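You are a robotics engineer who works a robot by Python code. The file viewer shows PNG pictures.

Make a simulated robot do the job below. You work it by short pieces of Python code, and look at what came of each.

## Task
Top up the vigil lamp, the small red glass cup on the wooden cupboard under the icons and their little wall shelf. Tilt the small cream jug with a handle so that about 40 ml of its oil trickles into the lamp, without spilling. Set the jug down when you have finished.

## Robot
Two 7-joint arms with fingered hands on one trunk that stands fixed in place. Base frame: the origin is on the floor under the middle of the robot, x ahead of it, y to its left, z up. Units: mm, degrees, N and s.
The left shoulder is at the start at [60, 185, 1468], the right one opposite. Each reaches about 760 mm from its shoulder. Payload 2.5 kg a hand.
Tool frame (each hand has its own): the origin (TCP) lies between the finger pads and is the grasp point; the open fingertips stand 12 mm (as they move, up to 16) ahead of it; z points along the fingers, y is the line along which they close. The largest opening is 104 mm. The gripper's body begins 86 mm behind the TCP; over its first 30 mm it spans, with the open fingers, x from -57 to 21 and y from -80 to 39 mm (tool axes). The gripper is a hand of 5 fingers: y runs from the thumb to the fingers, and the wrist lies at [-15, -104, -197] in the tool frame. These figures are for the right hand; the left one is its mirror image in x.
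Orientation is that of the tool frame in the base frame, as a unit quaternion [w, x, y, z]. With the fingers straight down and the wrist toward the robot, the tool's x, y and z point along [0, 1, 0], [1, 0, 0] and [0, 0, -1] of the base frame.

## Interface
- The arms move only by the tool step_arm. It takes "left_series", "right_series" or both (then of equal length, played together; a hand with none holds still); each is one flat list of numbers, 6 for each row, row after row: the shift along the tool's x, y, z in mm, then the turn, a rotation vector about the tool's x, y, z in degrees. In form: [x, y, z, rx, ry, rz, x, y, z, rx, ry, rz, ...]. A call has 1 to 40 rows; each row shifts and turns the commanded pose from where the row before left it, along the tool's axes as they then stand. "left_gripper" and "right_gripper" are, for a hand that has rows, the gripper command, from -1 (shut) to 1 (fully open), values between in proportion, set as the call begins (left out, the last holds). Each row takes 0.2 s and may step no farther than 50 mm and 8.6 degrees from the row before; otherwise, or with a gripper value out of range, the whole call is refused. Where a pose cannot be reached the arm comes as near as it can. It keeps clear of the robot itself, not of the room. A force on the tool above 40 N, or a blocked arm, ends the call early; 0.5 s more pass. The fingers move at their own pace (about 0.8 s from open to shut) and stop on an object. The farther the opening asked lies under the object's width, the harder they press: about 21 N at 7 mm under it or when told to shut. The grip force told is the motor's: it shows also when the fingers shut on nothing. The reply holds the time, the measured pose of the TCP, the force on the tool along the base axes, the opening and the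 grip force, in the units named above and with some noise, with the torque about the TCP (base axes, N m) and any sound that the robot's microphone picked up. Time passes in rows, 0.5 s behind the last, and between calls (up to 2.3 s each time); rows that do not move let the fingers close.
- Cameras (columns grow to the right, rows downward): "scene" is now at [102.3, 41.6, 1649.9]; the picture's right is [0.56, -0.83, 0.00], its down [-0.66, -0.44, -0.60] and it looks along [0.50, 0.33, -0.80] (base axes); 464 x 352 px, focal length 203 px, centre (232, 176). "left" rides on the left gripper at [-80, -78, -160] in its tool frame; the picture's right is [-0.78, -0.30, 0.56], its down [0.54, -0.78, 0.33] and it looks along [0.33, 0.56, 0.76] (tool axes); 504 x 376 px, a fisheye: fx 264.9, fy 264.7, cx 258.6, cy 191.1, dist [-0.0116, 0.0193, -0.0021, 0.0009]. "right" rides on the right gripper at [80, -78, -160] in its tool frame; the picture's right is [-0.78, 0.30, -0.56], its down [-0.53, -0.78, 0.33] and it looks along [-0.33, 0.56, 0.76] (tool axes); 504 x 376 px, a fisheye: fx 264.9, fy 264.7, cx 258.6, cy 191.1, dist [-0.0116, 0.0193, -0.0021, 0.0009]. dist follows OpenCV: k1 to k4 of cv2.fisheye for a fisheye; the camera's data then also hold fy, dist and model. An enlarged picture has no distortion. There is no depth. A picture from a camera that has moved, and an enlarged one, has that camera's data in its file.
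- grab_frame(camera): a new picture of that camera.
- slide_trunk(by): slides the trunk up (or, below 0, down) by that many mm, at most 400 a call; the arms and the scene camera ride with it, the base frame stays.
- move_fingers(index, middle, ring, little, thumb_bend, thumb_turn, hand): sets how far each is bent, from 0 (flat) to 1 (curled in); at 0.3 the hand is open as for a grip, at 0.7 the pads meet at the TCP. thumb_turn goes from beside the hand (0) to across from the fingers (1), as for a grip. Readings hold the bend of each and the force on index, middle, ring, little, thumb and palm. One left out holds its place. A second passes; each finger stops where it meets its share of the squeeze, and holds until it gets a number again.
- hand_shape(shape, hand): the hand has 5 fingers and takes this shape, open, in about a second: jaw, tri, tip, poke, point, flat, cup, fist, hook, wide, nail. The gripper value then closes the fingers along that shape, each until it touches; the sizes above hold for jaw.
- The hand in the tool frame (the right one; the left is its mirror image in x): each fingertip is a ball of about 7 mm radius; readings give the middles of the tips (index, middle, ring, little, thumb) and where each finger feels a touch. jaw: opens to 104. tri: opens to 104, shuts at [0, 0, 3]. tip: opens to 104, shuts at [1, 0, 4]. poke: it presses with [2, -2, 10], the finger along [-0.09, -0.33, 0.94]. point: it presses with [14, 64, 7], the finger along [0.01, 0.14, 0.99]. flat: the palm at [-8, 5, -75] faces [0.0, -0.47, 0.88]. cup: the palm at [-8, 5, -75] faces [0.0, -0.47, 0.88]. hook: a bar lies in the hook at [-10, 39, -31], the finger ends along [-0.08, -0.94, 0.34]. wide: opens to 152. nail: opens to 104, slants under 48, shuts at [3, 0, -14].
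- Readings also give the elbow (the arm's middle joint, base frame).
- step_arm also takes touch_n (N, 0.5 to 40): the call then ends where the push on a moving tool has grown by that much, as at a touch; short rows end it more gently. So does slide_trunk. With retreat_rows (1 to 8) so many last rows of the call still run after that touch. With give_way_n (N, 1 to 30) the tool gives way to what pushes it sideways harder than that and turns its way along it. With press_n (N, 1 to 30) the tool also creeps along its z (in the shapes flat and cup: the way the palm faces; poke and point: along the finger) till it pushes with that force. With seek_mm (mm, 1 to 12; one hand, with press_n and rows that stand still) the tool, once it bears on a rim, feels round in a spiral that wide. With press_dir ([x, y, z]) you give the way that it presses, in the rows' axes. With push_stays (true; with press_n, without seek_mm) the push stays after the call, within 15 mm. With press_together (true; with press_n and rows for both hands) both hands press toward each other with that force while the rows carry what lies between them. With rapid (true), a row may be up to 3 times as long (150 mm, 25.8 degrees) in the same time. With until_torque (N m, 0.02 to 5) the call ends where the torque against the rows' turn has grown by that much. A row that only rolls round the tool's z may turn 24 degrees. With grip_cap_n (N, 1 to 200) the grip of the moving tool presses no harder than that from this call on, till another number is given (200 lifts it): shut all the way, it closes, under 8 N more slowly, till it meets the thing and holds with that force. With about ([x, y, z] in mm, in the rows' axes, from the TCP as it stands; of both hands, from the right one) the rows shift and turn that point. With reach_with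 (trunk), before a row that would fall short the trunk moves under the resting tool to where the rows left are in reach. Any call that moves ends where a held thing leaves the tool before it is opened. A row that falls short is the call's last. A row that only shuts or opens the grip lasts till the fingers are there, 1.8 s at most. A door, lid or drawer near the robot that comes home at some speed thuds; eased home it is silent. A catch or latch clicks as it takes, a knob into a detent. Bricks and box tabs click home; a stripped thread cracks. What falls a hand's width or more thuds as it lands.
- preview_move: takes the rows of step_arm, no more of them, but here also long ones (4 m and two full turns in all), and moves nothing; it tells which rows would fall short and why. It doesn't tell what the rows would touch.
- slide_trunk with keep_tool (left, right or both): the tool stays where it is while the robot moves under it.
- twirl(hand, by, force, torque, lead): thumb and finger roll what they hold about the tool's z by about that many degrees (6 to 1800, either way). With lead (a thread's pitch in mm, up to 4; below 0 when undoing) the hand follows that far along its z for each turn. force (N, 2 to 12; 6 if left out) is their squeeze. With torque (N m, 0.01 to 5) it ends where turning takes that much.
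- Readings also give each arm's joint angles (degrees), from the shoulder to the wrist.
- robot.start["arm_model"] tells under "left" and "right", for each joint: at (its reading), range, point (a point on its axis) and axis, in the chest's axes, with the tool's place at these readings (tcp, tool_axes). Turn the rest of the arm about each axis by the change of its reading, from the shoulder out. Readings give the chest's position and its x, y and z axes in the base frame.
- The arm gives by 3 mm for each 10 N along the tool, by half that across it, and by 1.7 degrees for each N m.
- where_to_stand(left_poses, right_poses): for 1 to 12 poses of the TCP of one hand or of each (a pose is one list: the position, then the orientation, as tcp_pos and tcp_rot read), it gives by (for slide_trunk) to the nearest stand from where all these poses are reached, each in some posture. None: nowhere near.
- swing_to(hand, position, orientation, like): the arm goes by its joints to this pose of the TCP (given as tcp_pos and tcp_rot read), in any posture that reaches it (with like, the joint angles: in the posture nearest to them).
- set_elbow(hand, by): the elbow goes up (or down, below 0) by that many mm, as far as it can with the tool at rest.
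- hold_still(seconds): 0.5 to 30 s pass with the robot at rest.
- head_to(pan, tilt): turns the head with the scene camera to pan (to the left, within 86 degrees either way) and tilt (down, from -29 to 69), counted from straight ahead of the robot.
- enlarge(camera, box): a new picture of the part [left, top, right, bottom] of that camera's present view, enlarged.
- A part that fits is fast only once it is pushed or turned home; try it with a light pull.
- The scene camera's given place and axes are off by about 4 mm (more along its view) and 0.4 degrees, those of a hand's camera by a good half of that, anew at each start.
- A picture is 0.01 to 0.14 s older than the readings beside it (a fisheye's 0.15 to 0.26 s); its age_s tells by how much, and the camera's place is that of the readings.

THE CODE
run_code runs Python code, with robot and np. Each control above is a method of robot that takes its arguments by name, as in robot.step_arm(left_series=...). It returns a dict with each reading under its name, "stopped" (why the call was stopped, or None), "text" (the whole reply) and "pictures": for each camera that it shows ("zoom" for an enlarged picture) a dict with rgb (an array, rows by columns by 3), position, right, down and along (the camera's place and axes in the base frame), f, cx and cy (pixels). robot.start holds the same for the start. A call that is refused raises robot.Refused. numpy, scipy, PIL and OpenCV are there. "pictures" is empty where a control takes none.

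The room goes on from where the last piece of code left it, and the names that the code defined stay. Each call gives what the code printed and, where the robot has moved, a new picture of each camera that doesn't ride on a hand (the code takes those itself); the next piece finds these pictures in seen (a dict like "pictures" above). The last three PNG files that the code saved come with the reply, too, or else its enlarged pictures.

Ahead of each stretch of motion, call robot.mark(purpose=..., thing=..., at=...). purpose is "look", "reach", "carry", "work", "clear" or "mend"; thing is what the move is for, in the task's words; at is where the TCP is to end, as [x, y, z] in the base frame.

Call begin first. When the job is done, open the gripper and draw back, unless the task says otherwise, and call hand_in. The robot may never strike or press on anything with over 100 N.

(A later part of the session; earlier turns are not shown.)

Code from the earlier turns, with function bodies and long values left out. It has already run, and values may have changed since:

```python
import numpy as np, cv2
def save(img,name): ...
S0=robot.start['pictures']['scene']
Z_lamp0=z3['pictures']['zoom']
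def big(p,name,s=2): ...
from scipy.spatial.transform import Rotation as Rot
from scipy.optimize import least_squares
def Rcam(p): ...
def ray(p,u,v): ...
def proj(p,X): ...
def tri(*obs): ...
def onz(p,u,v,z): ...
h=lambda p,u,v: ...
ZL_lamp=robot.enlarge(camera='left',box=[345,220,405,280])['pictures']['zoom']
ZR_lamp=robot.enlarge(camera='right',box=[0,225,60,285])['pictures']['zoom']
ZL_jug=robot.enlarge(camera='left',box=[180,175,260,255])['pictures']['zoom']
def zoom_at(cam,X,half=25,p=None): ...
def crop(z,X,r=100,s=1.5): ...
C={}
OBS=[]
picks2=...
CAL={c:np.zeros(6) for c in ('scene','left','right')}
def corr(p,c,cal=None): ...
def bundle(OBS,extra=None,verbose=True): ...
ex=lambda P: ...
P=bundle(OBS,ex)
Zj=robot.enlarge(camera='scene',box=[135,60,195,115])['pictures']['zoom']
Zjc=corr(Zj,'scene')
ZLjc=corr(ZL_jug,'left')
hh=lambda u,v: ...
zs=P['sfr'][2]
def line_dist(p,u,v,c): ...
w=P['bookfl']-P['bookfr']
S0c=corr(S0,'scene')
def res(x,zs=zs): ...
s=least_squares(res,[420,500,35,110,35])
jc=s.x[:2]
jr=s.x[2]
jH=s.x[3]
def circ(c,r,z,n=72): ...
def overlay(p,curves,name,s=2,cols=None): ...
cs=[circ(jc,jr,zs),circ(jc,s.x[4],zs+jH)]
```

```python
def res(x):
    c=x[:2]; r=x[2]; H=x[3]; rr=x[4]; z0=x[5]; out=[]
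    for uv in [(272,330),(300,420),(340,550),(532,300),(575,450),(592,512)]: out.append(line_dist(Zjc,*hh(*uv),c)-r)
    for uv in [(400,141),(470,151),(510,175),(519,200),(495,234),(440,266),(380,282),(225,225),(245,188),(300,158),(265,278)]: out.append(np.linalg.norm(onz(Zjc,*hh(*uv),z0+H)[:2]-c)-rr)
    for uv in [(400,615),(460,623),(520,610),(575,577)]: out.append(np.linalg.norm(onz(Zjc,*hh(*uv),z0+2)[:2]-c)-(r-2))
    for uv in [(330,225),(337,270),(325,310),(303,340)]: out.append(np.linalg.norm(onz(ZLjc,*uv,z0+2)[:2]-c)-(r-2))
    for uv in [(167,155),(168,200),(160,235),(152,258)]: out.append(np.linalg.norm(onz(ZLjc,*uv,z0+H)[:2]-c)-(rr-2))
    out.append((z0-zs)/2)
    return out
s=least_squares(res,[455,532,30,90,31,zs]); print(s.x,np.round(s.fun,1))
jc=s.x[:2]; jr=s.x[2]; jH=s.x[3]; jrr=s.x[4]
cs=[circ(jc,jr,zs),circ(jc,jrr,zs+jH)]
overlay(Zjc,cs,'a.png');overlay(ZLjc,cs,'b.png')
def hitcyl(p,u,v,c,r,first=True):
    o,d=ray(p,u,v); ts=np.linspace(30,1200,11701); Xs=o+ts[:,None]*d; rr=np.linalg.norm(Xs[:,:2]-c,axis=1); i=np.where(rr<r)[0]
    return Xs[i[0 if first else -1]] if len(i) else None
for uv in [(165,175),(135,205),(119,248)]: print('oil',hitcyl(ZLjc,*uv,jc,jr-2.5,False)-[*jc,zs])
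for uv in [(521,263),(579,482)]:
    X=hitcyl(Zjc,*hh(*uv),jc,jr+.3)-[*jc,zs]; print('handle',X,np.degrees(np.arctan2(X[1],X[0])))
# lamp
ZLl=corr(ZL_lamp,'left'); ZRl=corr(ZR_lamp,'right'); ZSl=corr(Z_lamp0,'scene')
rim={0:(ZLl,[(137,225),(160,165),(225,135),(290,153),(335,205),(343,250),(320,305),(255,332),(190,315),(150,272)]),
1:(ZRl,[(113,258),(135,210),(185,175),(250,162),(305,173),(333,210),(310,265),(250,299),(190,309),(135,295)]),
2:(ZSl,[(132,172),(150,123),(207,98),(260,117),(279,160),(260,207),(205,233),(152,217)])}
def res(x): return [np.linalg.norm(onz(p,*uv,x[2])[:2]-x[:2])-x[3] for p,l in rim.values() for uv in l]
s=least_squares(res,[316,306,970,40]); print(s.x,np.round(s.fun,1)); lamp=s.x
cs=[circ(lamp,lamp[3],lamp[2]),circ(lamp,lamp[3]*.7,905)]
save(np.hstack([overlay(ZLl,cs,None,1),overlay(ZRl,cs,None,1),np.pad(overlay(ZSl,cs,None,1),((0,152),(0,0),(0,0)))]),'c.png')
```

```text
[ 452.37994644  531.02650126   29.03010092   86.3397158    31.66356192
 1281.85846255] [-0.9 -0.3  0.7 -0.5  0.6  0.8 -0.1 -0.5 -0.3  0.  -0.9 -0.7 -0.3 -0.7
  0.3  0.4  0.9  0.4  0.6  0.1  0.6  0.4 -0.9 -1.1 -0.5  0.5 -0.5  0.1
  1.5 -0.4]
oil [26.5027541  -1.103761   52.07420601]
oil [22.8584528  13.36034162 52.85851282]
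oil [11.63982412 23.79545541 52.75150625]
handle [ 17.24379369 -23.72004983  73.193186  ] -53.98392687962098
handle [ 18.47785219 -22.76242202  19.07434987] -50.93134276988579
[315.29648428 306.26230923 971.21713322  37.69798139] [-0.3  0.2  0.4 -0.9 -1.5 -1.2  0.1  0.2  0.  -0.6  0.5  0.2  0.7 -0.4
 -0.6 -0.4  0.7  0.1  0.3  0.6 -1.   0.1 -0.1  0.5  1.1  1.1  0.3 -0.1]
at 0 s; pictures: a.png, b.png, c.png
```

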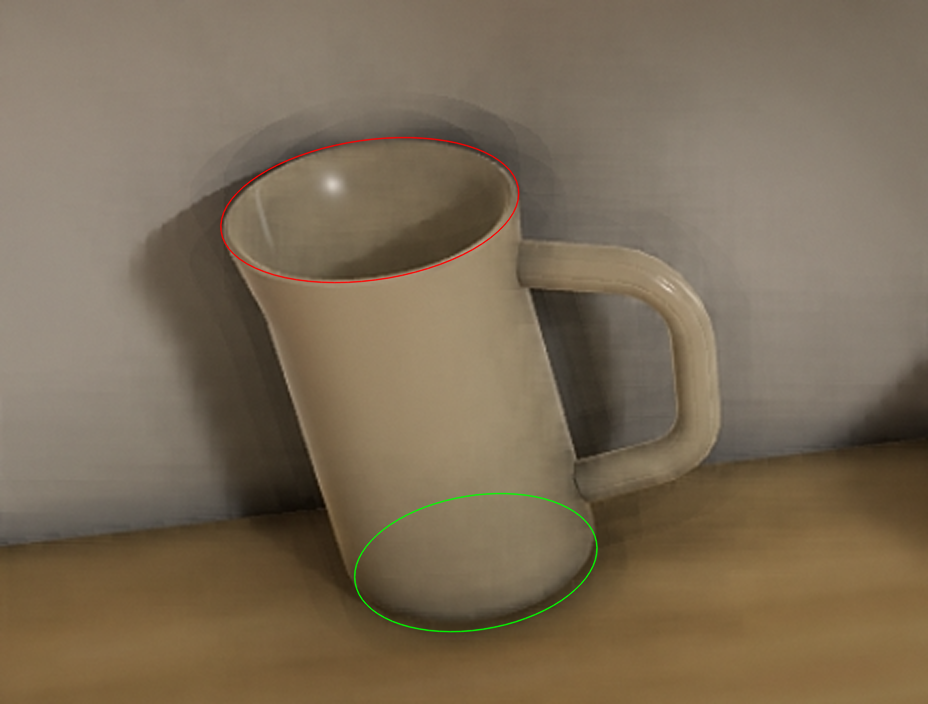

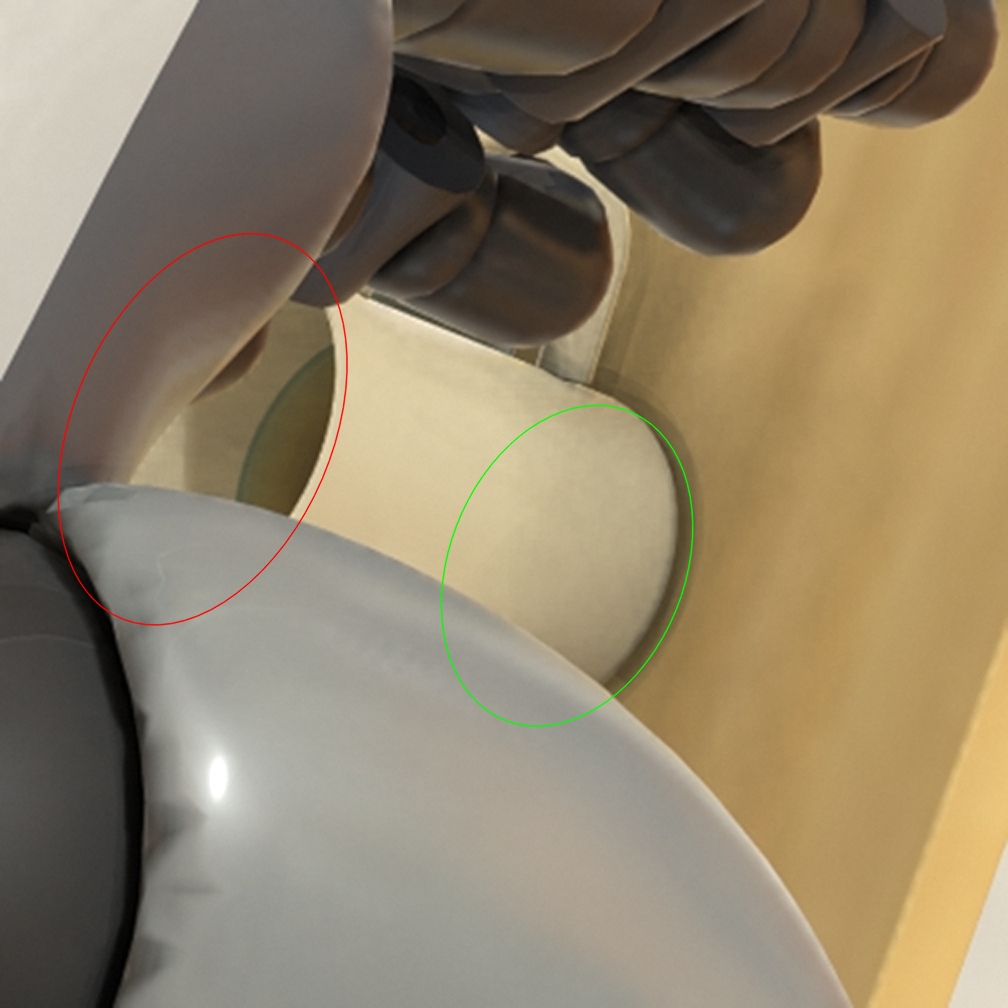

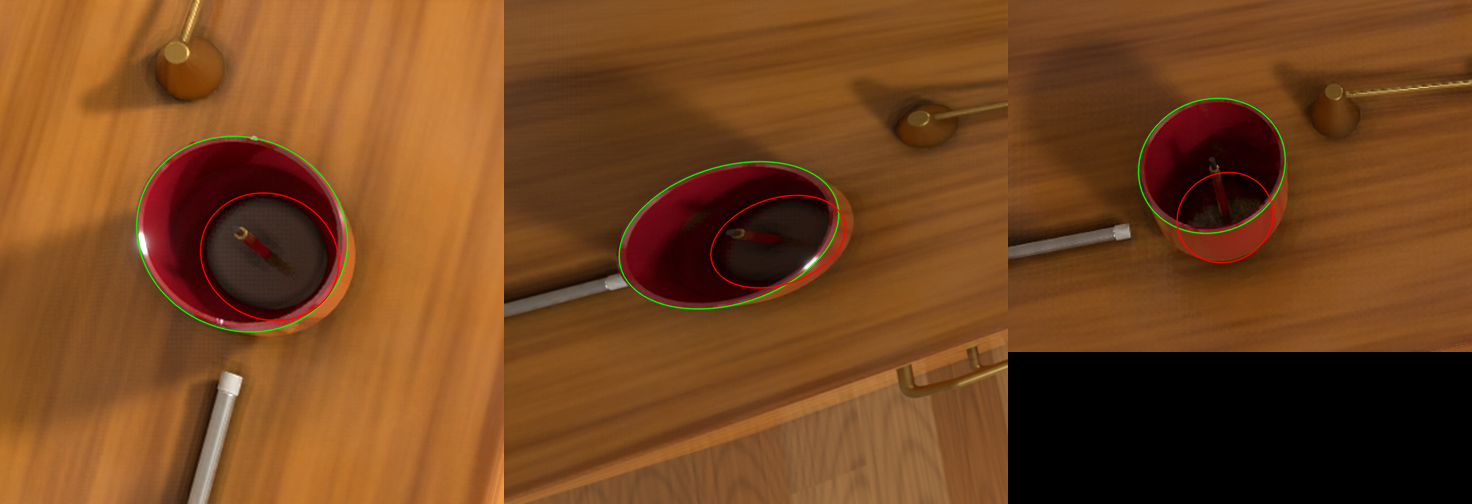

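```python
def onplane(p,u,v,X0,nrm):
    o,d=ray(p,u,v); return o+d*((X0-o)@nrm)/(d@nrm)
hcl=[(525,264),(580,265),(630,272),(672,292),(693,340),(698,400),(692,445),(660,466),(585,482)]
imgs=[]
for psi in (-60,-50,-40):
    e=np.array([np.cos(np.radians(psi)),np.sin(np.radians(psi)),0]); nr=np.array([-e[1],e[0],0]); X0=np.array([*jc,zs])
    Xs=np.array([onplane(Zjc,*hh(*uv),X0,nr) for uv in hcl]); print(psi,[(round((X-X0)@e),round(X[2]-zs)) for X in Xs]); imgs.append(Xs)
overlay(ZLjc,imgs,'a.png')
AM=robot.start['arm_model']
def fk(q,side='left',chest=None,allpts=False):
    m=AM[side]; chest=np.array(robot.start['chest position']) if chest is None else chest
    R=np.eye(3); t=np.zeros(3); pts=[]
    for i in range(7):
        a=np.array(m['axis'][i]); a=a/np.linalg.norm(a); p=np.array(m['point'][i])
        pts.append(R@p+t+chest)
        Ri=Rot.from_rotvec(a*np.radians(q[i]-m['at'][i])).as_matrix()
        t=t+R@(p-Ri@p); R=R@Ri
    X=R@np.array(m['tcp'])+t+chest; Rt=R@np.array(m['tool_axes']).T
    return (X,Rt,np.array(pts)) if allpts else (X,Rt)
def ik(X,Rt,q0,side='left',chest=None,w=0.02):
    lo,hi=np.array(AM[side]['range']).T
    def r(q):
        x,R=fk(q,side,chest); return np.r_[x-X,np.degrees(Rot.from_matrix(R@Rt.T).as_rotvec())*4,w*(q-q0)]
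    s=least_squares(r,np.clip(q0,lo+1.1,hi-1.1),bounds=(lo+1,hi-1)); return s.x,np.linalg.norm(s.fun[:6])
def Rside(az,pitch):
    a,b=np.radians([az,pitch]); z=np.array([np.cos(b)*np.cos(a),np.cos(b)*np.sin(a),-np.sin(b)]); y=np.array([-np.sin(a),np.cos(a),0]); return np.array([np.cross(y,z),y,z]).T
def quat(R): x,y,z,w=Rot.from_matrix(R).as_quat(); return [float(w),float(x),float(y),float(z)]
def mat(q): return Rot.from_quat([q[1],q[2],q[3],q[0]]).as_matrix()
def rows_from(poses):
    out=[]
    for (X0,R0),(X1,R1) in zip(poses[:-1],poses[1:]):
        out+=list(R0.T@(X1-X0))+list(np.degrees(Rot.from_matrix(R0.T@R1).as_rotvec()))
    return [float(v) for v in out]
st=robot.start
X0=np.array(st['left_tcp_pos']); R0_=mat(st['left_tcp_rot']); q0=np.array(st['left_joint angles'])
Rg=Rside(30,12); Xg=np.array([*jc,zs+56]); Xp=Xg-100*Rside(35,0)[:,2]+[0,0,15]
rv=Rot.from_matrix(R0_.T@Rg).as_rotvec(); print('turn',np.degrees(np.linalg.norm(rv)))
poses=[(X0+(Xp-X0)*s,R0_@Rot.from_rotvec(rv*s).as_matrix()) for s in np.linspace(0,1,16)]
q=q0
for X,R in poses:
    q,e=ik(X,R,q); print(q.round(0),round(e,1),fk(q,allpts=True)[2][[3,5]].round(0).tolist())
print(robot.preview_move(left_series=rows_from(poses))['text'])
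```

```text
-60 [(31, 75), (44, 75), (54, 74), (63, 69), (65, 58), (64, 44), (60, 32), (51, 27), (32, 22)]
-50 [(30, 72), (42, 71), (52, 69), (60, 64), (63, 52), (61, 38), (57, 26), (49, 22), (31, 19)]
-40 [(29, 69), (41, 67), (51, 64), (60, 58), (62, 46), (60, 32), (57, 21), (48, 17), (30, 16)]
turn 134.32392233994193
[  55.  102.   10.  116.  114. -110.   30.] 0.0 [[23.0, 450.0, 1517.0], [141.0, 346.0, 1725.0]]
[ 75. 110. -15. 121. 113. -98.  31.] 0.0 [[-20.0, 442.0, 1508.0], [130.0, 352.0, 1702.0]]
[ 84. 117. -27. 126. 110. -89.  35.] 0.0 [[-52.0, 431.0, 1497.0], [120.0, 356.0, 1677.0]]
[ 89. 123. -36. 131. 106. -80.  40.] 0.0 [[-77.0, 420.0, 1485.0], [113.0, 358.0, 1652.0]]
[ 93. 128. -44. 136. 101. -73.  47.] 0.0 [[-97.0, 408.0, 1473.0], [108.0, 357.0, 1625.0]]
[ 96. 132. -51. 140.  93. -66.  55.] 0.0 [[-112.0, 397.0, 1462.0], [106.0, 353.0, 1599.0]]
[ 98. 135. -58. 143.  83. -61.  65.] 5.7 [[-119.0, 390.0, 1454.0], [109.0, 355.0, 1576.0]]
[100. 135. -66. 143.  75. -58.  73.] 18.3 [[-118.0, 390.0, 1445.0], [115.0, 363.0, 1558.0]]
[106. 134. -75. 143.  64. -58.  82.] 29.4 [[-110.0, 394.0, 1425.0], [124.0, 370.0, 1537.0]]
[115. 133. -87. 143.  51. -60.  90.] 38.4 [[-97.0, 397.0, 1397.0], [136.0, 373.0, 1513.0]]
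[ 123.  133. -101.  143.   35.  -61.  101.] 44.3 [[-82.0, 397.0, 1371.0], [152.0, 370.0, 1484.0]]
[ 126.  131. -115.  143.   14.  -65.  119.] 44.8 [[-68.0, 402.0, 1364.0], [174.0, 357.0, 1450.0]]
[ 119.  119. -126.  143.   -6.  -79.  148.] 36.0 [[-37.0, 431.0, 1400.0], [202.0, 327.0, 1416.0]]
[ 113.  107. -129.  143.   -9.  -95.  167.] 18.4 [[4.0, 449.0, 1431.0], [217.0, 302.0, 1400.0]]
[ 129.  106. -146.  143.  -10. -103.  171.] 1.7 [[19.0, 449.0, 1413.0], [225.0, 290.0, 1395.0]]
[ 134.  111. -146.  140.   -8. -101.  171.] 26.3 [[11.0, 443.0, 1396.0], [231.0, 305.0, 1401.0]]
left hand would fall short: row 2, 7, 8, 9, 10, 11, 12, 13, 14, 15 (row 2: the arm would meet the robot's body; short by 13.0 mm and 6.0 degrees; another posture of the arm reaches the last pose; with reach_with the robot looks for a place from which the rows are in reach)
left fingertips at the last pose, as now bent (base frame): [[345.0, 526.0, 1358.0], [343.0, 525.0, 1341.0], [336.0, 522.0, 1326.0], [319.0, 509.0, 1315.0], [402.0, 423.0, 1353.0]]
at 0 s; pictures: scene, a.png
```

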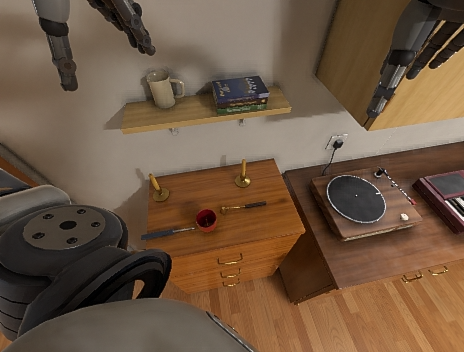

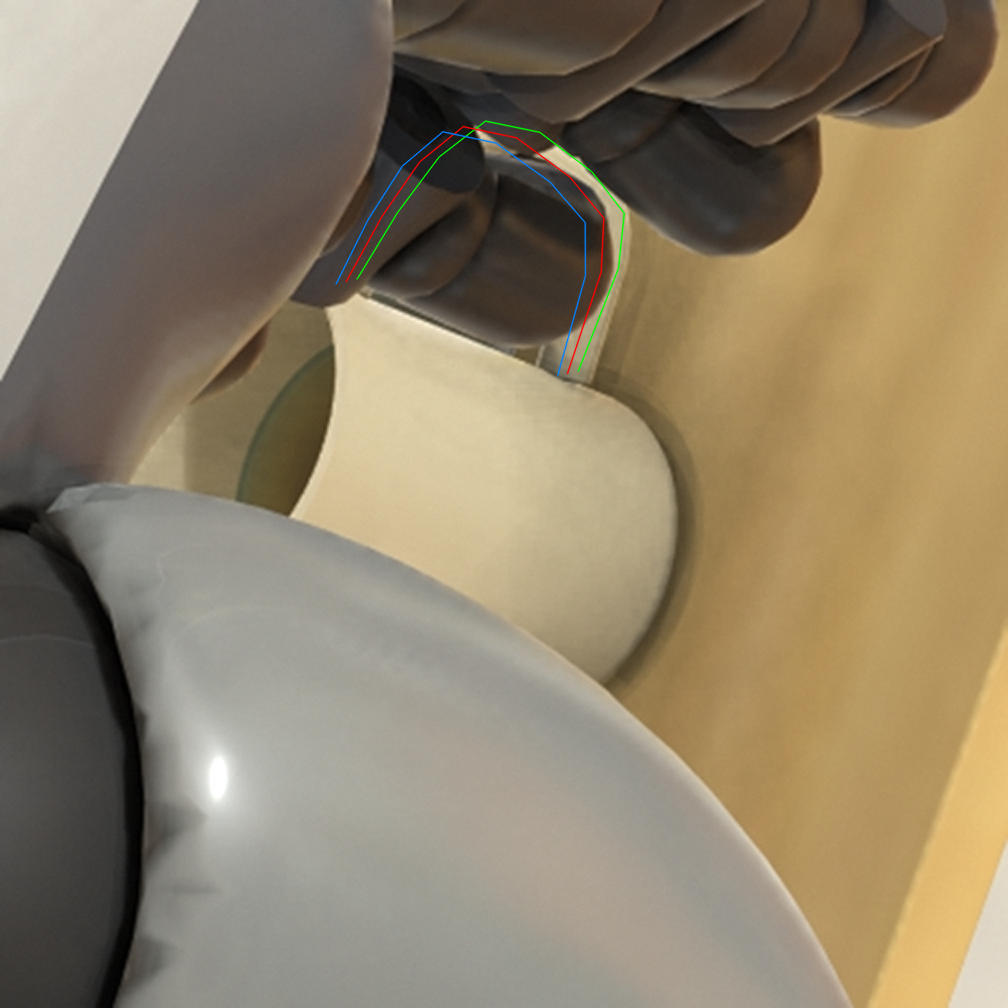

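```python
rng=np.random.default_rng(0)
lo,hi=np.array(AM['left']['range']).T
def sols(X,R,dz=0,n=60):
    ch=np.array(st['chest position'])+[0,0,dz]; out=[]
    for i in range(n):
        q,e=ik(X,R,rng.uniform(lo,hi),chest=ch,w=0.001)
        if e<1: out.append(q)
    return out,ch
nrm=np.array([.7071,.7071,0]); lft=np.array([-.7071,.7071,0]); up=np.array([0,0,1.])
keys={'grasp':(Xg,Rg),'pre':(Xg-70*Rg[:,2],Rg),'out':(Xg-140*nrm+15*up-30*lft,Rg),
'pour30':(np.array([280,285,1030.]),Rside(30,75)),'pour0':(np.array([275,306,1030.]),Rside(0,75))}
for dz in (0,70):
  for k,(X,R) in keys.items():
    S,ch=sols(X,R,dz,30); print('==',dz,k,len(S))
    S.sort(key=lambda q:-np.min(np.minimum(q-lo,hi-q)))
    for q in S[:5]:
        pts=fk(q,chest=ch,allpts=True)[2]; print(q.round(0),pts[3].round(0),pts[5].round(0),np.min(np.minimum(q-lo,hi-q)).round(0))
print(robot.where_to_stand(left_poses=[[*map(float,X),*quat(R)] for X,R in keys.values()])['text'])
```

```text
== 0 grasp 18
[ 14.  12.  26. 111. -43. -63. 120.] [ 140.  253. 1217.] [ 335.  343. 1365.] 33.0
[ 10.  22.  19. 111. 140.  70. -51.] [ 119.  295. 1226.] [ 335.  343. 1365.] 24.0
[ -44.  120.    6.  111.   21.  -89. -140.] [ 169.  420. 1550.] [ 335.  343. 1365.] 22.0
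[  5.  39.   9. 111. 148.  81. -36.] [  96.  360. 1263.] [ 335.  343. 1365.] 16.0
[ 28.  -8.  44. 111. -47. -45.  97.] [ 198.  161. 1236.] [ 335.  343. 1365.] 15.0
== 0 pre 16
[  5.   7.  27. 129. 139.  69. -67.] [ 100.  230. 1203.] [ 276.  308. 1380.] 15.0
[  1.  16.  23. 129. -39. -76. 122.] [  81.  270. 1211.] [ 276.  308. 1380.] 15.0
[ 12.  -5.  34. 129. -42. -59. 101.] [ 133.  175. 1207.] [ 276.  308. 1380.] 15.0
[ 15.  -9.  38. 129. 138.  55. -84.] [ 146.  156. 1212.] [ 276.  308. 1380.] 14.0
[ 15.  -9.  38. 129. 138.  55. -84.] [ 146.  156. 1213.] [ 276.  308. 1380.] 14.0
== 0 out 24
[ -2.  41.  -7. 140. 138. 110. -36.] [  72.  362. 1261.] [ 257.  222. 1380.] 4.0
[ -2.  39.  -6. 140. 137. 109. -37.] [  70.  356. 1256.] [ 257.  222. 1380.] 4.0
[  3. -15.  17. 140. 120.  64. -71.] [  90.  124. 1205.] [ 257.  222. 1380.] 4.0
[  3. -16.  18. 140. 119.  63. -72.] [  92.  119. 1207.] [ 257.  222. 1380.] 4.0
[ -0.  -3.  11. 140. -59. -75. 116.] [  77.  177. 1197.] [ 257.  222. 1380.] 4.0
== 0 pour30 17
[  67.   45. -122.  111. -126.   94.   29.] [ 242.  365. 1376.] [ 275.  162. 1217.] 21.0
[  60.   47. -114.  111.   50.  -98. -154.] [ 226.  373. 1362.] [ 275.  162. 1217.] 17.0
[  56.   48. -108.  111.   47. -101. -157.] [ 216.  376. 1353.] [ 275.  162. 1217.] 14.0
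[-14.  -7.  -0. 111. 133. 101. -64.] [  15.  153. 1202.] [ 275.  162. 1217.] 14.0
[ -14.   -5.   -1.  111.  -46. -103.  117.] [  15.  160. 1201.] [ 275.  162. 1217.] 12.0
== 0 pour0 20
[-28.  18.  -8. 122. -27. -89. 111.] [ -42.  268. 1230.] [ 209.  202. 1217.] 22.0
[-28.   6.  -0. 122. -33. -83. 100.] [ -51.  216. 1222.] [ 209.  202. 1217.] 22.0
[-25.  31. -16. 122. -20. -94. 123.] [ -22.  319. 1245.] [ 209.  202. 1217.] 21.0
[-20.  41. -26. 122. -13. -98. 134.] [   6.  357. 1264.] [ 209.  202. 1217.] 17.0
[-11.  51. -39. 122.  -5. -99. 146.] [  41.  388. 1287.] [ 209.  202. 1217.] 16.0
== 70 grasp 22
[  3.  21.  17. 103. 134.  63. -37.] [  92.  288. 1288.] [ 335.  343. 1365.] 30.0
[ -1.  40.   2. 103. 143.  77. -21.] [  77.  360. 1330.] [ 335.  343. 1365.] 21.0
[ 15.  -3.  37. 103. -54. -42. 121.] [ 145.  185. 1280.] [ 335.  343. 1365.] 20.0
[ 32. -18.  59. 103. 131.  23. -86.] [ 208.  119. 1321.] [ 335.  343. 1365.] 5.0
[ 36. -20.  64. 103. -45. -20.  87.] [ 218.  112. 1331.] [ 335.  343. 1365.] 3.0
== 70 pre 22
[-11.  21.  16. 121. 135.  72. -37.] [  32.  290. 1289.] [ 276.  308. 1380.] 23.0
[-10.  19.  18. 121. 135.  71. -39.] [  34.  282. 1285.] [ 276.  308. 1380.] 23.0
[-12.  26.  14. 122. -43. -76. 147.] [  28.  310. 1298.] [ 276.  308. 1380.] 22.0
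[-11.  23.  16. 122. -44. -74. 145.] [  30.  298. 1292.] [ 276.  308. 1380.] 22.0
[ -2.   0.  29. 122. -49. -55. 125.] [  68.  198. 1267.] [ 276.  308. 1380.] 22.0
== 70 out 10
[-13.  24.  -3. 131. 125.  91. -31.] [  23.  297. 1293.] [ 257.  222. 1380.] 13.0
[-13.   9.   5. 131. 119.  78. -39.] [  19.  231. 1273.] [ 257.  222. 1380.] 13.0
[-13.  27.  -4. 131. -54. -93. 150.] [  25.  307. 1297.] [ 257.  222. 1380.] 13.0
[-11.  39. -12. 131. 133. 104. -21.] [  39.  355. 1326.] [ 257.  222. 1380.] 11.0
[ -10.   41.  -13.  131.  -46. -105.  160.] [  42.  361. 1331.] [ 257.  222. 1380.] 10.0
== 70 pour30 21
[  57.   37. -123.   95. -130.   85.   28.] [ 243.  337. 1407.] [ 275.  162. 1217.] 24.0
[  48.   41. -110.   95. -137.   92.   22.] [ 216.  349. 1388.] [ 275.  162. 1217.] 23.0
[-13.  -5.   0.  95. -44. -91. 127.] [  20.  161. 1270.] [ 275.  162. 1217.] 18.0
[  -9.   14.  -19.   95.  -24. -102.  144.] [  35.  246. 1274.] [ 275.  162. 1217.] 13.0
[  -7.   19.  -25.   95.  -18. -104.  149.] [  45.  267. 1279.] [ 275.  162. 1217.] 11.0
== 70 pour0 18
[-26.  10.  -5. 105. -34. -74. 113.] [ -39.  232. 1289.] [ 209.  202. 1217.] 33.0
[-26.   4.  -0. 105. -36. -70. 108.] [ -42.  207. 1287.] [ 209.  202. 1217.] 27.0
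[ -4.  47. -51. 105.  -7. -89. 153.] [  57.  373. 1341.] [ 209.  202. 1217.] 19.0
[  61.   43. -138.  105. -154.   81.   19.] [ 233.  360. 1422.] [ 209.  202. 1217.] 9.0
[-23. -18.  19. 105. 136.  55. -92.] [ -22.  109. 1291.] [ 209.  202. 1217.] 5.0
by: 0.0
at 0 s; pictures: scene
```

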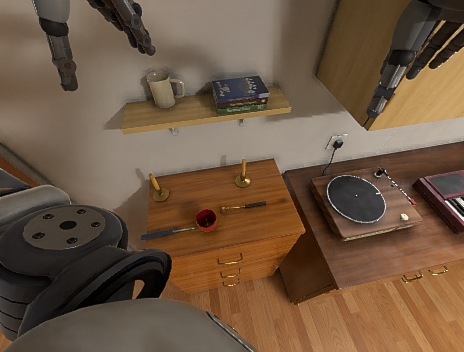

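```python
WALL=1026*.7071
def handpts(X,R):
    loc=np.array([[-6,66,10],[11,66,10],[29,67,7],[50,64,-15],[0,-67,9],[-80,-78,-160],[-100,-90,-170],[58,0,-86],[58,-80,-100],[-24,39,-86],[58,39,-86]])
    return X+loc@R.T
Rg=Rside(30,10); Xg=np.array([*jc,zs+52])
Xp=Xg-85*Rg[:,2]+[0,0,15]
ch=np.array(st['chest position'])
qp,e=ik(Xp,Rg,np.array([1,22,20,129,-39,-80,125.]),chest=ch); print(Xp,qp.round(0),e)
for s in np.linspace(0,1,13):
    q=q0+(qp-q0)*s; X,R,pts=fk(q,allpts=True); hp=handpts(X,R)
    print(X.round(0),'elb',pts[3].round(0),'wr',pts[5].round(0),'cam',hp[5].round(0),'wall',(WALL-hp@nrm).min().round(0),'zmin',hp[:,2].min().round(0),'z',R[:,2].round(2))
```

```text
[ 379.88612122  489.17217176 1364.42174534] [ -3.  20.  22. 133. -39. -79. 126.] 0.001231050191276922
[ 245.  333. 1526.] elb [  26.  451. 1513.] wr [ 140.  348. 1724.] cam [ 167.  253. 1686.] wall 236.0 zmin 1516.0 z [-0.  0. -1.]
[ 293.  342. 1515.] elb [  54.  456. 1497.] wr [ 172.  350. 1703.] cam [ 216.  258. 1674.] wall 196.0 zmin 1501.0 z [ 0.08 -0.05 -1.  ]
[ 338.  350. 1503.] elb [  79.  456. 1475.] wr [ 201.  350. 1680.] cam [ 260.  265. 1660.] wall 160.0 zmin 1485.0 z [ 0.18 -0.09 -0.98]
[ 379.  357. 1490.] elb [ 100.  454. 1450.] wr [ 226.  349. 1653.] cam [ 298.  272. 1647.] wall 130.0 zmin 1469.0 z [ 0.29 -0.13 -0.95]
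[ 414.  365. 1478.] elb [ 117.  447. 1422.] wr [ 247.  347. 1624.] cam [ 329.  282. 1632.] wall 103.0 zmin 1454.0 z [ 0.41 -0.16 -0.9 ]
[ 443.  375. 1464.] elb [ 128.  437. 1392.] wr [ 263.  343. 1594.] cam [ 353.  293. 1617.] wall 79.0 zmin 1440.0 z [ 0.53 -0.17 -0.83]
[ 463.  387. 1451.] elb [ 133.  424. 1361.] wr [ 275.  339. 1562.] cam [ 367.  305. 1600.] wall 59.0 zmin 1427.0 z [ 0.65 -0.16 -0.75]
[ 474.  402. 1437.] elb [ 134.  408. 1330.] wr [ 283.  334. 1531.] cam [ 374.  318. 1581.] wall 42.0 zmin 1416.0 z [ 0.75 -0.11 -0.65]
[ 475.  420. 1422.] elb [ 128.  389. 1301.] wr [ 286.  329. 1499.] cam [ 372.  331. 1561.] wall 33.0 zmin 1400.0 z [ 0.84 -0.04 -0.55]
[ 466.  439. 1406.] elb [ 118.  366. 1273.] wr [ 286.  322. 1468.] cam [ 361.  342. 1539.] wall 32.0 zmin 1376.0 z [ 0.89  0.07 -0.45]
[ 447.  458. 1390.] elb [ 103.  342. 1250.] wr [ 281.  316. 1438.] cam [ 344.  349. 1516.] wall 40.0 zmin 1353.0 z [ 0.91  0.2  -0.35]
[ 417.  476. 1376.] elb [  84.  315. 1230.] wr [ 273.  308. 1410.] cam [ 321.  352. 1493.] wall 57.0 zmin 1333.0 z [ 0.9   0.35 -0.26]
[ 380.  489. 1364.] elb [  63.  287. 1216.] wr [ 262.  300. 1384.] cam [ 294.  350. 1471.] wall 83.0 zmin 1318.0 z [ 0.85  0.49 -0.17]
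at 0 s; pictures: none, as the robot has not moved
```

```python
from scipy.interpolate import CubicSpline
def plan_joint(qa,qb,N=12,chest=ch,wallmin=85):
    init=np.linspace(qa,qb,N+1)[1:-1]
    def r(x):
        Q=np.vstack([qa,x.reshape(-1,7),qb]); out=list((np.diff(Q,axis=0)*0.25).ravel())+list((np.diff(Q,2,axis=0)*1.0).ravel())
        Xs=[];Rs=[]
        for q in Q:
            X,R,pts=fk(q,chest=chest,allpts=True); Xs.append(X);Rs.append(R); hp=handpts(X,R)
            out+=list(np.maximum(0,wallmin-(WALL-hp[:5]@nrm)))
            out+=list(np.maximum(0,8-np.minimum(q-lo,hi-q)))
        Xs=np.array(Xs); out+=list((np.diff(Xs,axis=0)*0.15).ravel())+list((np.diff(Xs,2,axis=0)*0.3).ravel())
        return np.array(out)
    s=least_squares(r,init.ravel(),max_nfev=30); return np.vstack([qa,s.x.reshape(-1,7),qb])
Q=plan_joint(q0,qp)
poses=[]
for q in Q:
    X,R,pts=fk(q,allpts=True); hp=handpts(X,R); poses.append((X,R))
    print(q.round(0),X.round(0),'elb',pts[3].round(0),'wr',pts[5].round(0),'wall',(WALL-hp@nrm).min().round(0),'z',R[:,2].round(2))
poses[0]=(X0,R0_)
print(robot.preview_move(left_series=rows_from(poses+[(Xg,Rg)]))['text'])
```

```text
[  56.  101.   10.  116.  113. -111.   30.] [ 245.  333. 1526.] elb [  26.  451. 1513.] wr [ 140.  348. 1724.] wall 236.0 z [-0.  0. -1.]
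[  48.   98.   12.  120.  103. -109.   37.] [ 278.  343. 1508.] elb [  40.  453. 1510.] wr [ 169.  333. 1703.] wall 206.0 z [ 0.02  0.04 -1.  ]
[  40.   95.   15.  124.   91. -108.   44.] [ 308.  353. 1489.] elb [  55.  455. 1502.] wr [ 193.  322. 1678.] wall 180.0 z [ 0.05  0.08 -1.  ]
[  33.   91.   17.  127.   80. -107.   51.] [ 335.  364. 1470.] elb [  70.  456. 1486.] wr [ 213.  314. 1651.] wall 157.0 z [ 0.11  0.1  -0.99]
[  26.   86.   19.  130.   67. -107.   59.] [ 359.  375. 1452.] elb [  82.  456. 1464.] wr [ 229.  310. 1622.] wall 135.0 z [ 0.19  0.11 -0.98]
[  19.   80.   21.  133.   54. -108.   67.] [ 378.  386. 1433.] elb [  91.  453. 1434.] wr [ 240.  308. 1591.] wall 117.0 z [ 0.28  0.1  -0.95]
[  13.   72.   22.  135.   41. -108.   75.] [ 391.  399. 1416.] elb [  95.  446. 1399.] wr [ 246.  308. 1559.] wall 101.0 z [ 0.4   0.09 -0.91]
[   9.   64.   23.  137.   28. -108.   84.] [ 398.  412. 1399.] elb [  94.  433. 1359.] wr [ 249.  307. 1528.] wall 89.0 z [ 0.53  0.09 -0.85]
[   5.   55.   23.  138.   14. -107.   93.] [ 399.  426. 1385.] elb [  90.  412. 1320.] wr [ 248.  306. 1498.] wall 84.0 z [ 0.65  0.12 -0.75]
[   2.   46.   23.  139.    0. -105.  102.] [ 396.  441. 1374.] elb [  84.  385. 1284.] wr [ 248.  303. 1469.] wall 84.0 z [ 0.76  0.18 -0.62]
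[ -1.  36.  22. 139. -13. -99. 110.] [ 391.  457. 1368.] elb [  76.  353. 1254.] wr [ 250.  300. 1441.] wall 84.0 z [ 0.83  0.28 -0.47]
[ -2.  28.  22. 137. -26. -90. 118.] [ 386.  474. 1365.] elb [  68.  319. 1231.] wr [ 254.  299. 1413.] wall 84.0 z [ 0.86  0.39 -0.32]
[ -3.  20.  22. 133. -39. -79. 126.] [ 380.  489. 1364.] elb [  63.  287. 1216.] wr [ 262.  300. 1384.] wall 83.0 z [ 0.85  0.49 -0.17]
left hand would fall short: row 12, 13 (row 12: joint 3, 7 at its end (1 is at the shoulder); short by 16.0 mm and 10.0 degrees; another posture of the arm reaches the last pose; with reach_with the robot looks for a place from which the rows are in reach)
left fingertips at the last pose, as now bent (base frame): [[427.0, 583.0, 1339.0], [425.0, 583.0, 1322.0], [419.0, 580.0, 1306.0], [402.0, 567.0, 1295.0], [484.0, 481.0, 1334.0]]
at 0 s; pictures: scene
```

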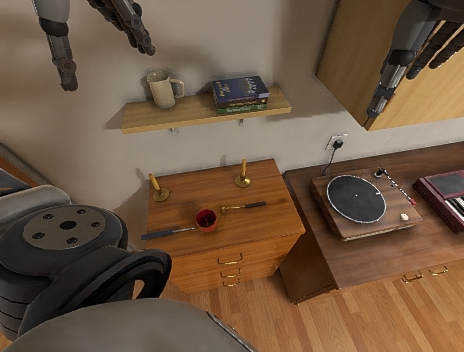

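```python
def jugdist(hp):
    dr=np.maximum(0,np.linalg.norm(hp[:,:2]-jc,axis=1)-32); dz_=np.maximum(0,np.maximum(hp[:,2]-(zs+jH),zs-hp[:,2])); return np.hypot(dr,dz_).min()
def evalswing(qb,verbose=False):
    w=[];j=[];zm=[]
    for s in np.linspace(0,1,25):
        q=q0+(qb-q0)*s; X,R,pts=fk(q,allpts=True); hp=handpts(X,R)
        w.append((WALL-hp@nrm).min()); j.append(jugdist(np.vstack([hp,X]))); zm.append(hp[:,2].min())
        if verbose: print(X.round(0),round(w[-1]),round(j[-1]),round(zm[-1]))
    return round(min(w)),round(min(j)),round(min(zm))
for back,dzz,az,pit in [(85,15,30,10),(110,20,30,10),(110,30,30,20),(120,40,25,25),(130,30,20,20),(100,50,30,30),(120,20,15,15)]:
  for j2 in (25,40):
    R=Rside(az,pit); X=Xg-back*Rside(40,0)[:,2]+[0,0,dzz]
    q,e=ik(X,R,np.array([0,j2,20,129,-30,-85,125.]),chest=ch)
    print(back,dzz,az,pit,X.round(0),q.round(0),round(e,1),evalswing(q))
```

```text
85 15 30 10 [ 387.  476. 1350.] [ -5.  22.  16. 132. -42. -81. 132.] 0.0 (31, 0, 1303)
85 15 30 10 [ 387.  476. 1350.] [ -7.  29.  14. 132. -40. -86. 137.] 0.0 (34, 0, 1303)
110 20 30 10 [ 368.  460. 1355.] [ -8.  21.  15. 138. -44. -84. 131.] 0.0 (49, 6, 1308)
110 20 30 10 [ 368.  460. 1355.] [-10.  28.  13. 138. -42. -89. 136.] 0.0 (51, 4, 1308)
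110 30 30 20 [ 368.  460. 1365.] [  1.  25.  16. 140. -35. -98. 117.] 0.0 (61, 16, 1323)
110 30 30 20 [ 368.  460. 1365.] [  -1.   32.   15.  140.  -32. -102.  123.] 0.0 (64, 16, 1323)
120 40 25 25 [ 360.  454. 1375.] [   3.   29.   21.  143.  -25. -104.  109.] 3.7 (75, 32, 1335)
120 40 25 25 [ 360.  454. 1375.] [   1.   35.   20.  143.  -21. -107.  115.] 3.7 (78, 32, 1335)
130 30 20 20 [ 353.  447. 1365.] [ -7.  25.  24. 143. -24. -89. 115.] 19.9 (70, 20, 1318)
130 30 20 20 [ 353.  447. 1365.] [ -9.  30.  23. 143. -22. -92. 121.] 19.9 (72, 19, 1318)
100 50 30 30 [ 376.  467. 1385.] [  15.   33.   15.  136.  -27. -114.  105.] 0.0 (63, 39, 1349)
100 50 30 30 [ 376.  467. 1385.] [  14.   33.   15.  136.  -26. -114.  106.] 0.0 (64, 39, 1349)
120 20 15 15 [ 360.  454. 1355.] [-19.  24.  31. 143. -18. -73. 123.] 8.8 (69, 15, 1307)
120 20 15 15 [ 360.  454. 1355.] [-22.  28.  30. 143. -18. -74. 128.] 8.8 (70, 14, 1307)
at 0 s; pictures: none, as the robot has not moved
```

```python
out=[]
for x,y in [(380,440),(390,420),(400,400),(370,420),(380,400)]:
  for z in (1370,1390):
    for az,pit in [(30,15),(30,25),(38,15),(20,25)]:
        R=Rside(az,pit); X=np.array([x,y,z],float)
        q,e=ik(X,R,np.array([0,30,15,129,-30,-85,125.]),chest=ch)
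        if e<1: print(X,az,pit,q.round(0),evalswing(q))
```

```text
[ 380.  440. 1370.] 30 15 [  1.  25.   9. 139. -42. -98. 124.] (60, 20, 1326)
[ 380.  440. 1370.] 30 25 [  10.   29.    9.  138.  -35. -110.  113.] (68, 27, 1331)
[ 380.  440. 1370.] 38 15 [   8.   23.    3.  134.  -52. -103.  124.] (49, 12, 1326)
[ 380.  440. 1370.] 20 25 [   1.   32.   19.  143.  -20. -102.  113.] (79, 30, 1331)
[ 380.  440. 1390.] 30 15 [   5.   27.    9.  140.  -40. -101.  120.] (63, 29, 1346)
[ 380.  440. 1390.] 30 25 [  14.   31.    8.  139.  -34. -114.  110.] (70, 41, 1351)
[ 380.  440. 1390.] 38 15 [  12.   24.    3.  135.  -51. -106.  120.] (51, 27, 1346)
[ 390.  420. 1370.] 30 15 [   5.   23.    3.  138.  -47. -100.  123.] (61, 28, 1326)
[ 390.  420. 1370.] 30 25 [  13.   26.    3.  137.  -41. -112.  112.] (68, 32, 1331)
[ 390.  420. 1370.] 38 15 [  11.   20.   -2.  132.  -57. -105.  123.] (48, 16, 1326)
[ 390.  420. 1370.] 20 25 [   5.   30.   12.  143.  -25. -105.  113.] (81, 38, 1331)
[ 390.  420. 1390.] 30 15 [   9.   25.    3.  139.  -46. -103.  119.] (63, 34, 1346)
[ 390.  420. 1390.] 30 25 [  18.   26.    3.  138.  -41. -114.  107.] (69, 43, 1351)
[ 390.  420. 1390.] 38 15 [  15.   21.   -2.  133.  -56. -107.  119.] (50, 28, 1346)
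[ 390.  420. 1390.] 20 25 [  11.   32.   11.  143.  -23. -110.  110.] (83, 45, 1351)
[ 400.  400. 1370.] 30 15 [   8.   21.   -2.  136.  -52. -101.  122.] (60, 36, 1326)
[ 400.  400. 1370.] 30 25 [  17.   22.   -2.  136.  -46. -113.  111.] (67, 37, 1331)
[ 400.  400. 1370.] 38 15 [  14.   17.   -6.  130.  -61. -106.  123.] (47, 22, 1326)
[ 400.  400. 1370.] 20 25 [   9.   28.    5.  142.  -31. -108.  112.] (82, 48, 1331)
[ 400.  400. 1390.] 30 15 [  13.   22.   -2.  137.  -51. -104.  118.] (62, 41, 1346)
[ 400.  400. 1390.] 30 25 [  21.   21.   -1.  136.  -47. -114.  105.] (67, 46, 1351)
[ 400.  400. 1390.] 38 15 [  18.   18.   -6.  131.  -61. -108.  118.] (49, 31, 1346)
[ 400.  400. 1390.] 20 25 [  15.   30.    5.  142.  -29. -112.  109.] (84, 52, 1351)
[ 370.  420. 1370.] 30 15 [   1.   24.    5.  142.  -46. -100.  123.] (71, 36, 1326)
[ 370.  420. 1370.] 30 25 [  10.   27.    5.  142.  -40. -113.  112.] (78, 40, 1331)
[ 370.  420. 1370.] 38 15 [   7.   21.   -1.  137.  -57. -106.  122.] (58, 24, 1326)
[ 370.  420. 1390.] 30 25 [  15.   24.    6.  142.  -42. -114.  104.] (78, 51, 1351)
[ 370.  420. 1390.] 38 15 [  12.   22.   -1.  138.  -56. -108.  118.] (61, 36, 1346)
[ 380.  400. 1370.] 30 15 [   4.   21.   -1.  141.  -52. -102.  122.] (71, 43, 1326)
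[ 380.  400. 1370.] 30 25 [  13.   23.   -1.  141.  -46. -114.  110.] (77, 44, 1331)
[ 380.  400. 1370.] 38 15 [  10.   18.   -5.  135.  -62. -107.  122.] (57, 28, 1326)
[ 380.  400. 1390.] 30 15 [   9.   22.   -1.  142.  -51. -106.  117.] (73, 48, 1346)
[ 380.  400. 1390.] 30 25 [  19.   20.    1.  141.  -49. -114.  102.] (76, 55, 1351)
[ 380.  400. 1390.] 38 15 [  15.   18.   -5.  136.  -62. -109.  117.] (59, 38, 1346)
at 0 s; pictures: none, as the robot has not moved
```

```python
R1=Rside(28,17); X1=np.array([390,420,1375.])
q1,e=ik(X1,R1,np.array([4,27,6,138,-40,-100,122.]),chest=ch); print(q1.round(0),e,evalswing(q1))
robot.mark(purpose='reach',thing='small cream jug',at=[float(v) for v in X1])
r=robot.swing_to(hand='left',position=[float(v) for v in X1],orientation=quat(R1),like=[float(v) for v in q1])
print(r['text'])
L1=robot.grab_frame(camera='left')['pictures']['left']; big(L1,'L1.png')
```

```text
[   6.   26.    4.  140.  -42. -103.  121.] 0.0011273283180143509 (66, 31, 1332)
t: 6.7
left_tcp_pos: [389.3, 419.8, 1375.8]
left_tcp_rot: [0.577, -0.193, 0.78, 0.146]
left_wrist_force: [-0.2, 0.4, -0.4]
left_moment: [-0.03, -0.03, -0.03]
left_width: 103.6
left_grip_force: 0.0
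left_shape: jaw
left_bend: [0.3, 0.3, 0.3, 0.3, 0.3, 0.97]
left_finger forces: [0.0, 0.0, 0.0, 0.0, 0.0, 0.0]
left_fingertips: [[-6.4, 58.1, 2.4], [10.7, 59.2, 3.3], [28.5, 60.1, -0.1], [42.8, 57.2, -18.6], [-0.9, -58.6, 2.6]]
left_joint angles: [-31.7, 136.4, 2.6, 139.7, -137.7, 101.4, 50.9]
left_elbow: [180.1, 370.5, 1624.5]
right_tcp_pos: [432.0, 22.0, 1499.8]
right_tcp_rot: [-0.001, 0.707, 0.708, 0.0]
right_wrist_force: [0.0, 1.0, -0.4]
right_moment: [0.03, -0.01, 0.03]
right_width: 103.9
right_grip_force: 0.1
right_shape: jaw
right_bend: [0.3, 0.3, 0.3, 0.3, 0.3, 0.97]
right_finger forces: [0.1, 0.1, 0.1, 0.1, 0.0, 0.0]
right_fingertips: [[5.9, 57.7, 2.9], [-10.5, 58.8, 3.6], [-28.7, 59.6, 0.4], [-42.5, 57.7, -18.8], [0.1, -58.8, 2.5]]
right_joint angles: [150.1, 11.6, -114.5, 90.6, -66.3, 71.8, -109.8]
right_elbow: [202.2, -222.4, 1693.8]
trunk travel left (down, up): [-863.0, 77.0]
chest position: [-0.0, -0.2, 1466.8]
chest axes: [[1.0, 0.0, 0.0], [0.0, 1.0, 0.0], [0.0, 0.0, 1.0]]
head pan, tilt: [33.8, 53.0]
at 7 s; pictures: scene, L1.png
```

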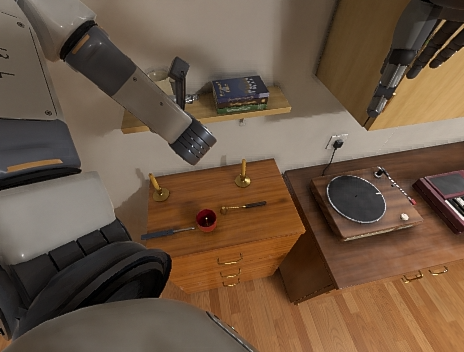

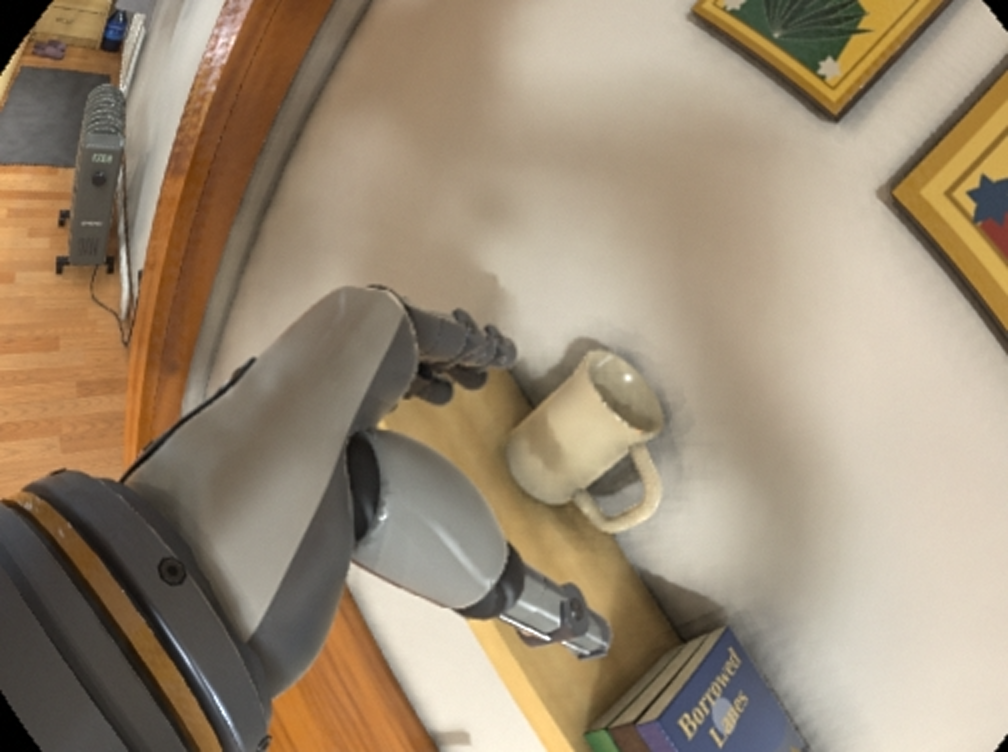

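```python
def pose(r): return np.array(r['left_tcp_pos'],float),mat(r['left_tcp_rot'])
L1c=corr(L1,'left')
ZL1=zoom_at('left',np.array([*jc,zs+45])-15*lft,half=60,p=L1c); ZL1c=corr(ZL1,'left')
def handle_curve(c,psi,z0):
    e=np.array([np.cos(np.radians(psi)),np.sin(np.radians(psi)),0])
    return np.array([np.array([*c,z0])+e*a+up*b for a,b in [(31, 75), (44, 75), (54, 74), (63, 69), (65, 58), (64, 44), (60, 32), (51, 27), (32, 22)]])
overlay(ZL1c,[circ(jc,jr,zs),circ(jc,jrr,zs+jH),handle_curve(jc,-58,zs)],'a.png')
big(ZL1,'b.png')
Xc,Rc=pose(r); qc=np.array(r['left_joint angles']); ch=np.array(r['chest position'])
seq=[(Xc,Rc),(Xg-55*Rg[:,2],Rg),(Xg,Rg),(Xg+15*up-10*nrm,Rg),(Xg-140*nrm+15*up-40*lft,Rside(30,15)),(np.array([340,350,1200.]),Rside(30,30)),(np.array([280,285,1060.]),Rside(30,50)),(np.array([290,290,1040.]),Rside(30,76))]
print(robot.preview_move(left_series=rows_from(seq))['text'])
q=qc
for X,R in seq:
    q,e=ik(X,R,q,chest=ch); print(q.round(0),round(e,1),fk(q,chest=ch,allpts=True)[2][[3,5]].round(0).tolist())
```

```text
left hand would fall short: row 5, 6, 7 (row 5: joint 1, 2 at its end (1 is at the shoulder); short by 62.0 mm and 6.0 degrees; another posture of the arm reaches the last pose; with reach_with the robot looks for a place from which the rows are in reach)
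left fingertips at the last pose, as now bent (base frame): [[268.0, 342.0, 1038.0], [253.0, 335.0, 1033.0], [238.0, 327.0, 1033.0], [223.0, 315.0, 1047.0], [321.0, 238.0, 1038.0]]
[ -31.  136.    2.  140. -138.  101.   51.] 0.0 [[179.0, 370.0, 1624.0], [268.0, 237.0, 1418.0]]
[ -38.  130.   -9.  125. -154.   94.   57.] 0.0 [[183.0, 392.0, 1590.0], [287.0, 315.0, 1364.0]]
[ -47.  132.   -3.  110. -153.   85.   54.] 0.0 [[204.0, 387.0, 1576.0], [334.0, 342.0, 1354.0]]
[ -42.  132.   -5.  114. -152.   86.   53.] 0.0 [[195.0, 386.0, 1588.0], [327.0, 335.0, 1369.0]]
[ -45.  140.    9.  139. -135.  108.   62.] 0.0 [[220.0, 357.0, 1601.0], [266.0, 216.0, 1386.0]]
[ -65.  146.   14.  137. -129.   96.   70.] 33.6 [[274.0, 332.0, 1545.0], [242.0, 193.0, 1326.0]]
[ -65.  146.    9.  136. -126.   67.   58.] 106.0 [[273.0, 333.0, 1544.0], [239.0, 211.0, 1317.0]]
[ -65.  146.    9.  125. -108.   53.   28.] 76.2 [[273.0, 333.0, 1544.0], [284.0, 231.0, 1305.0]]
at 7 s; pictures: scene, a.png, b.png
```

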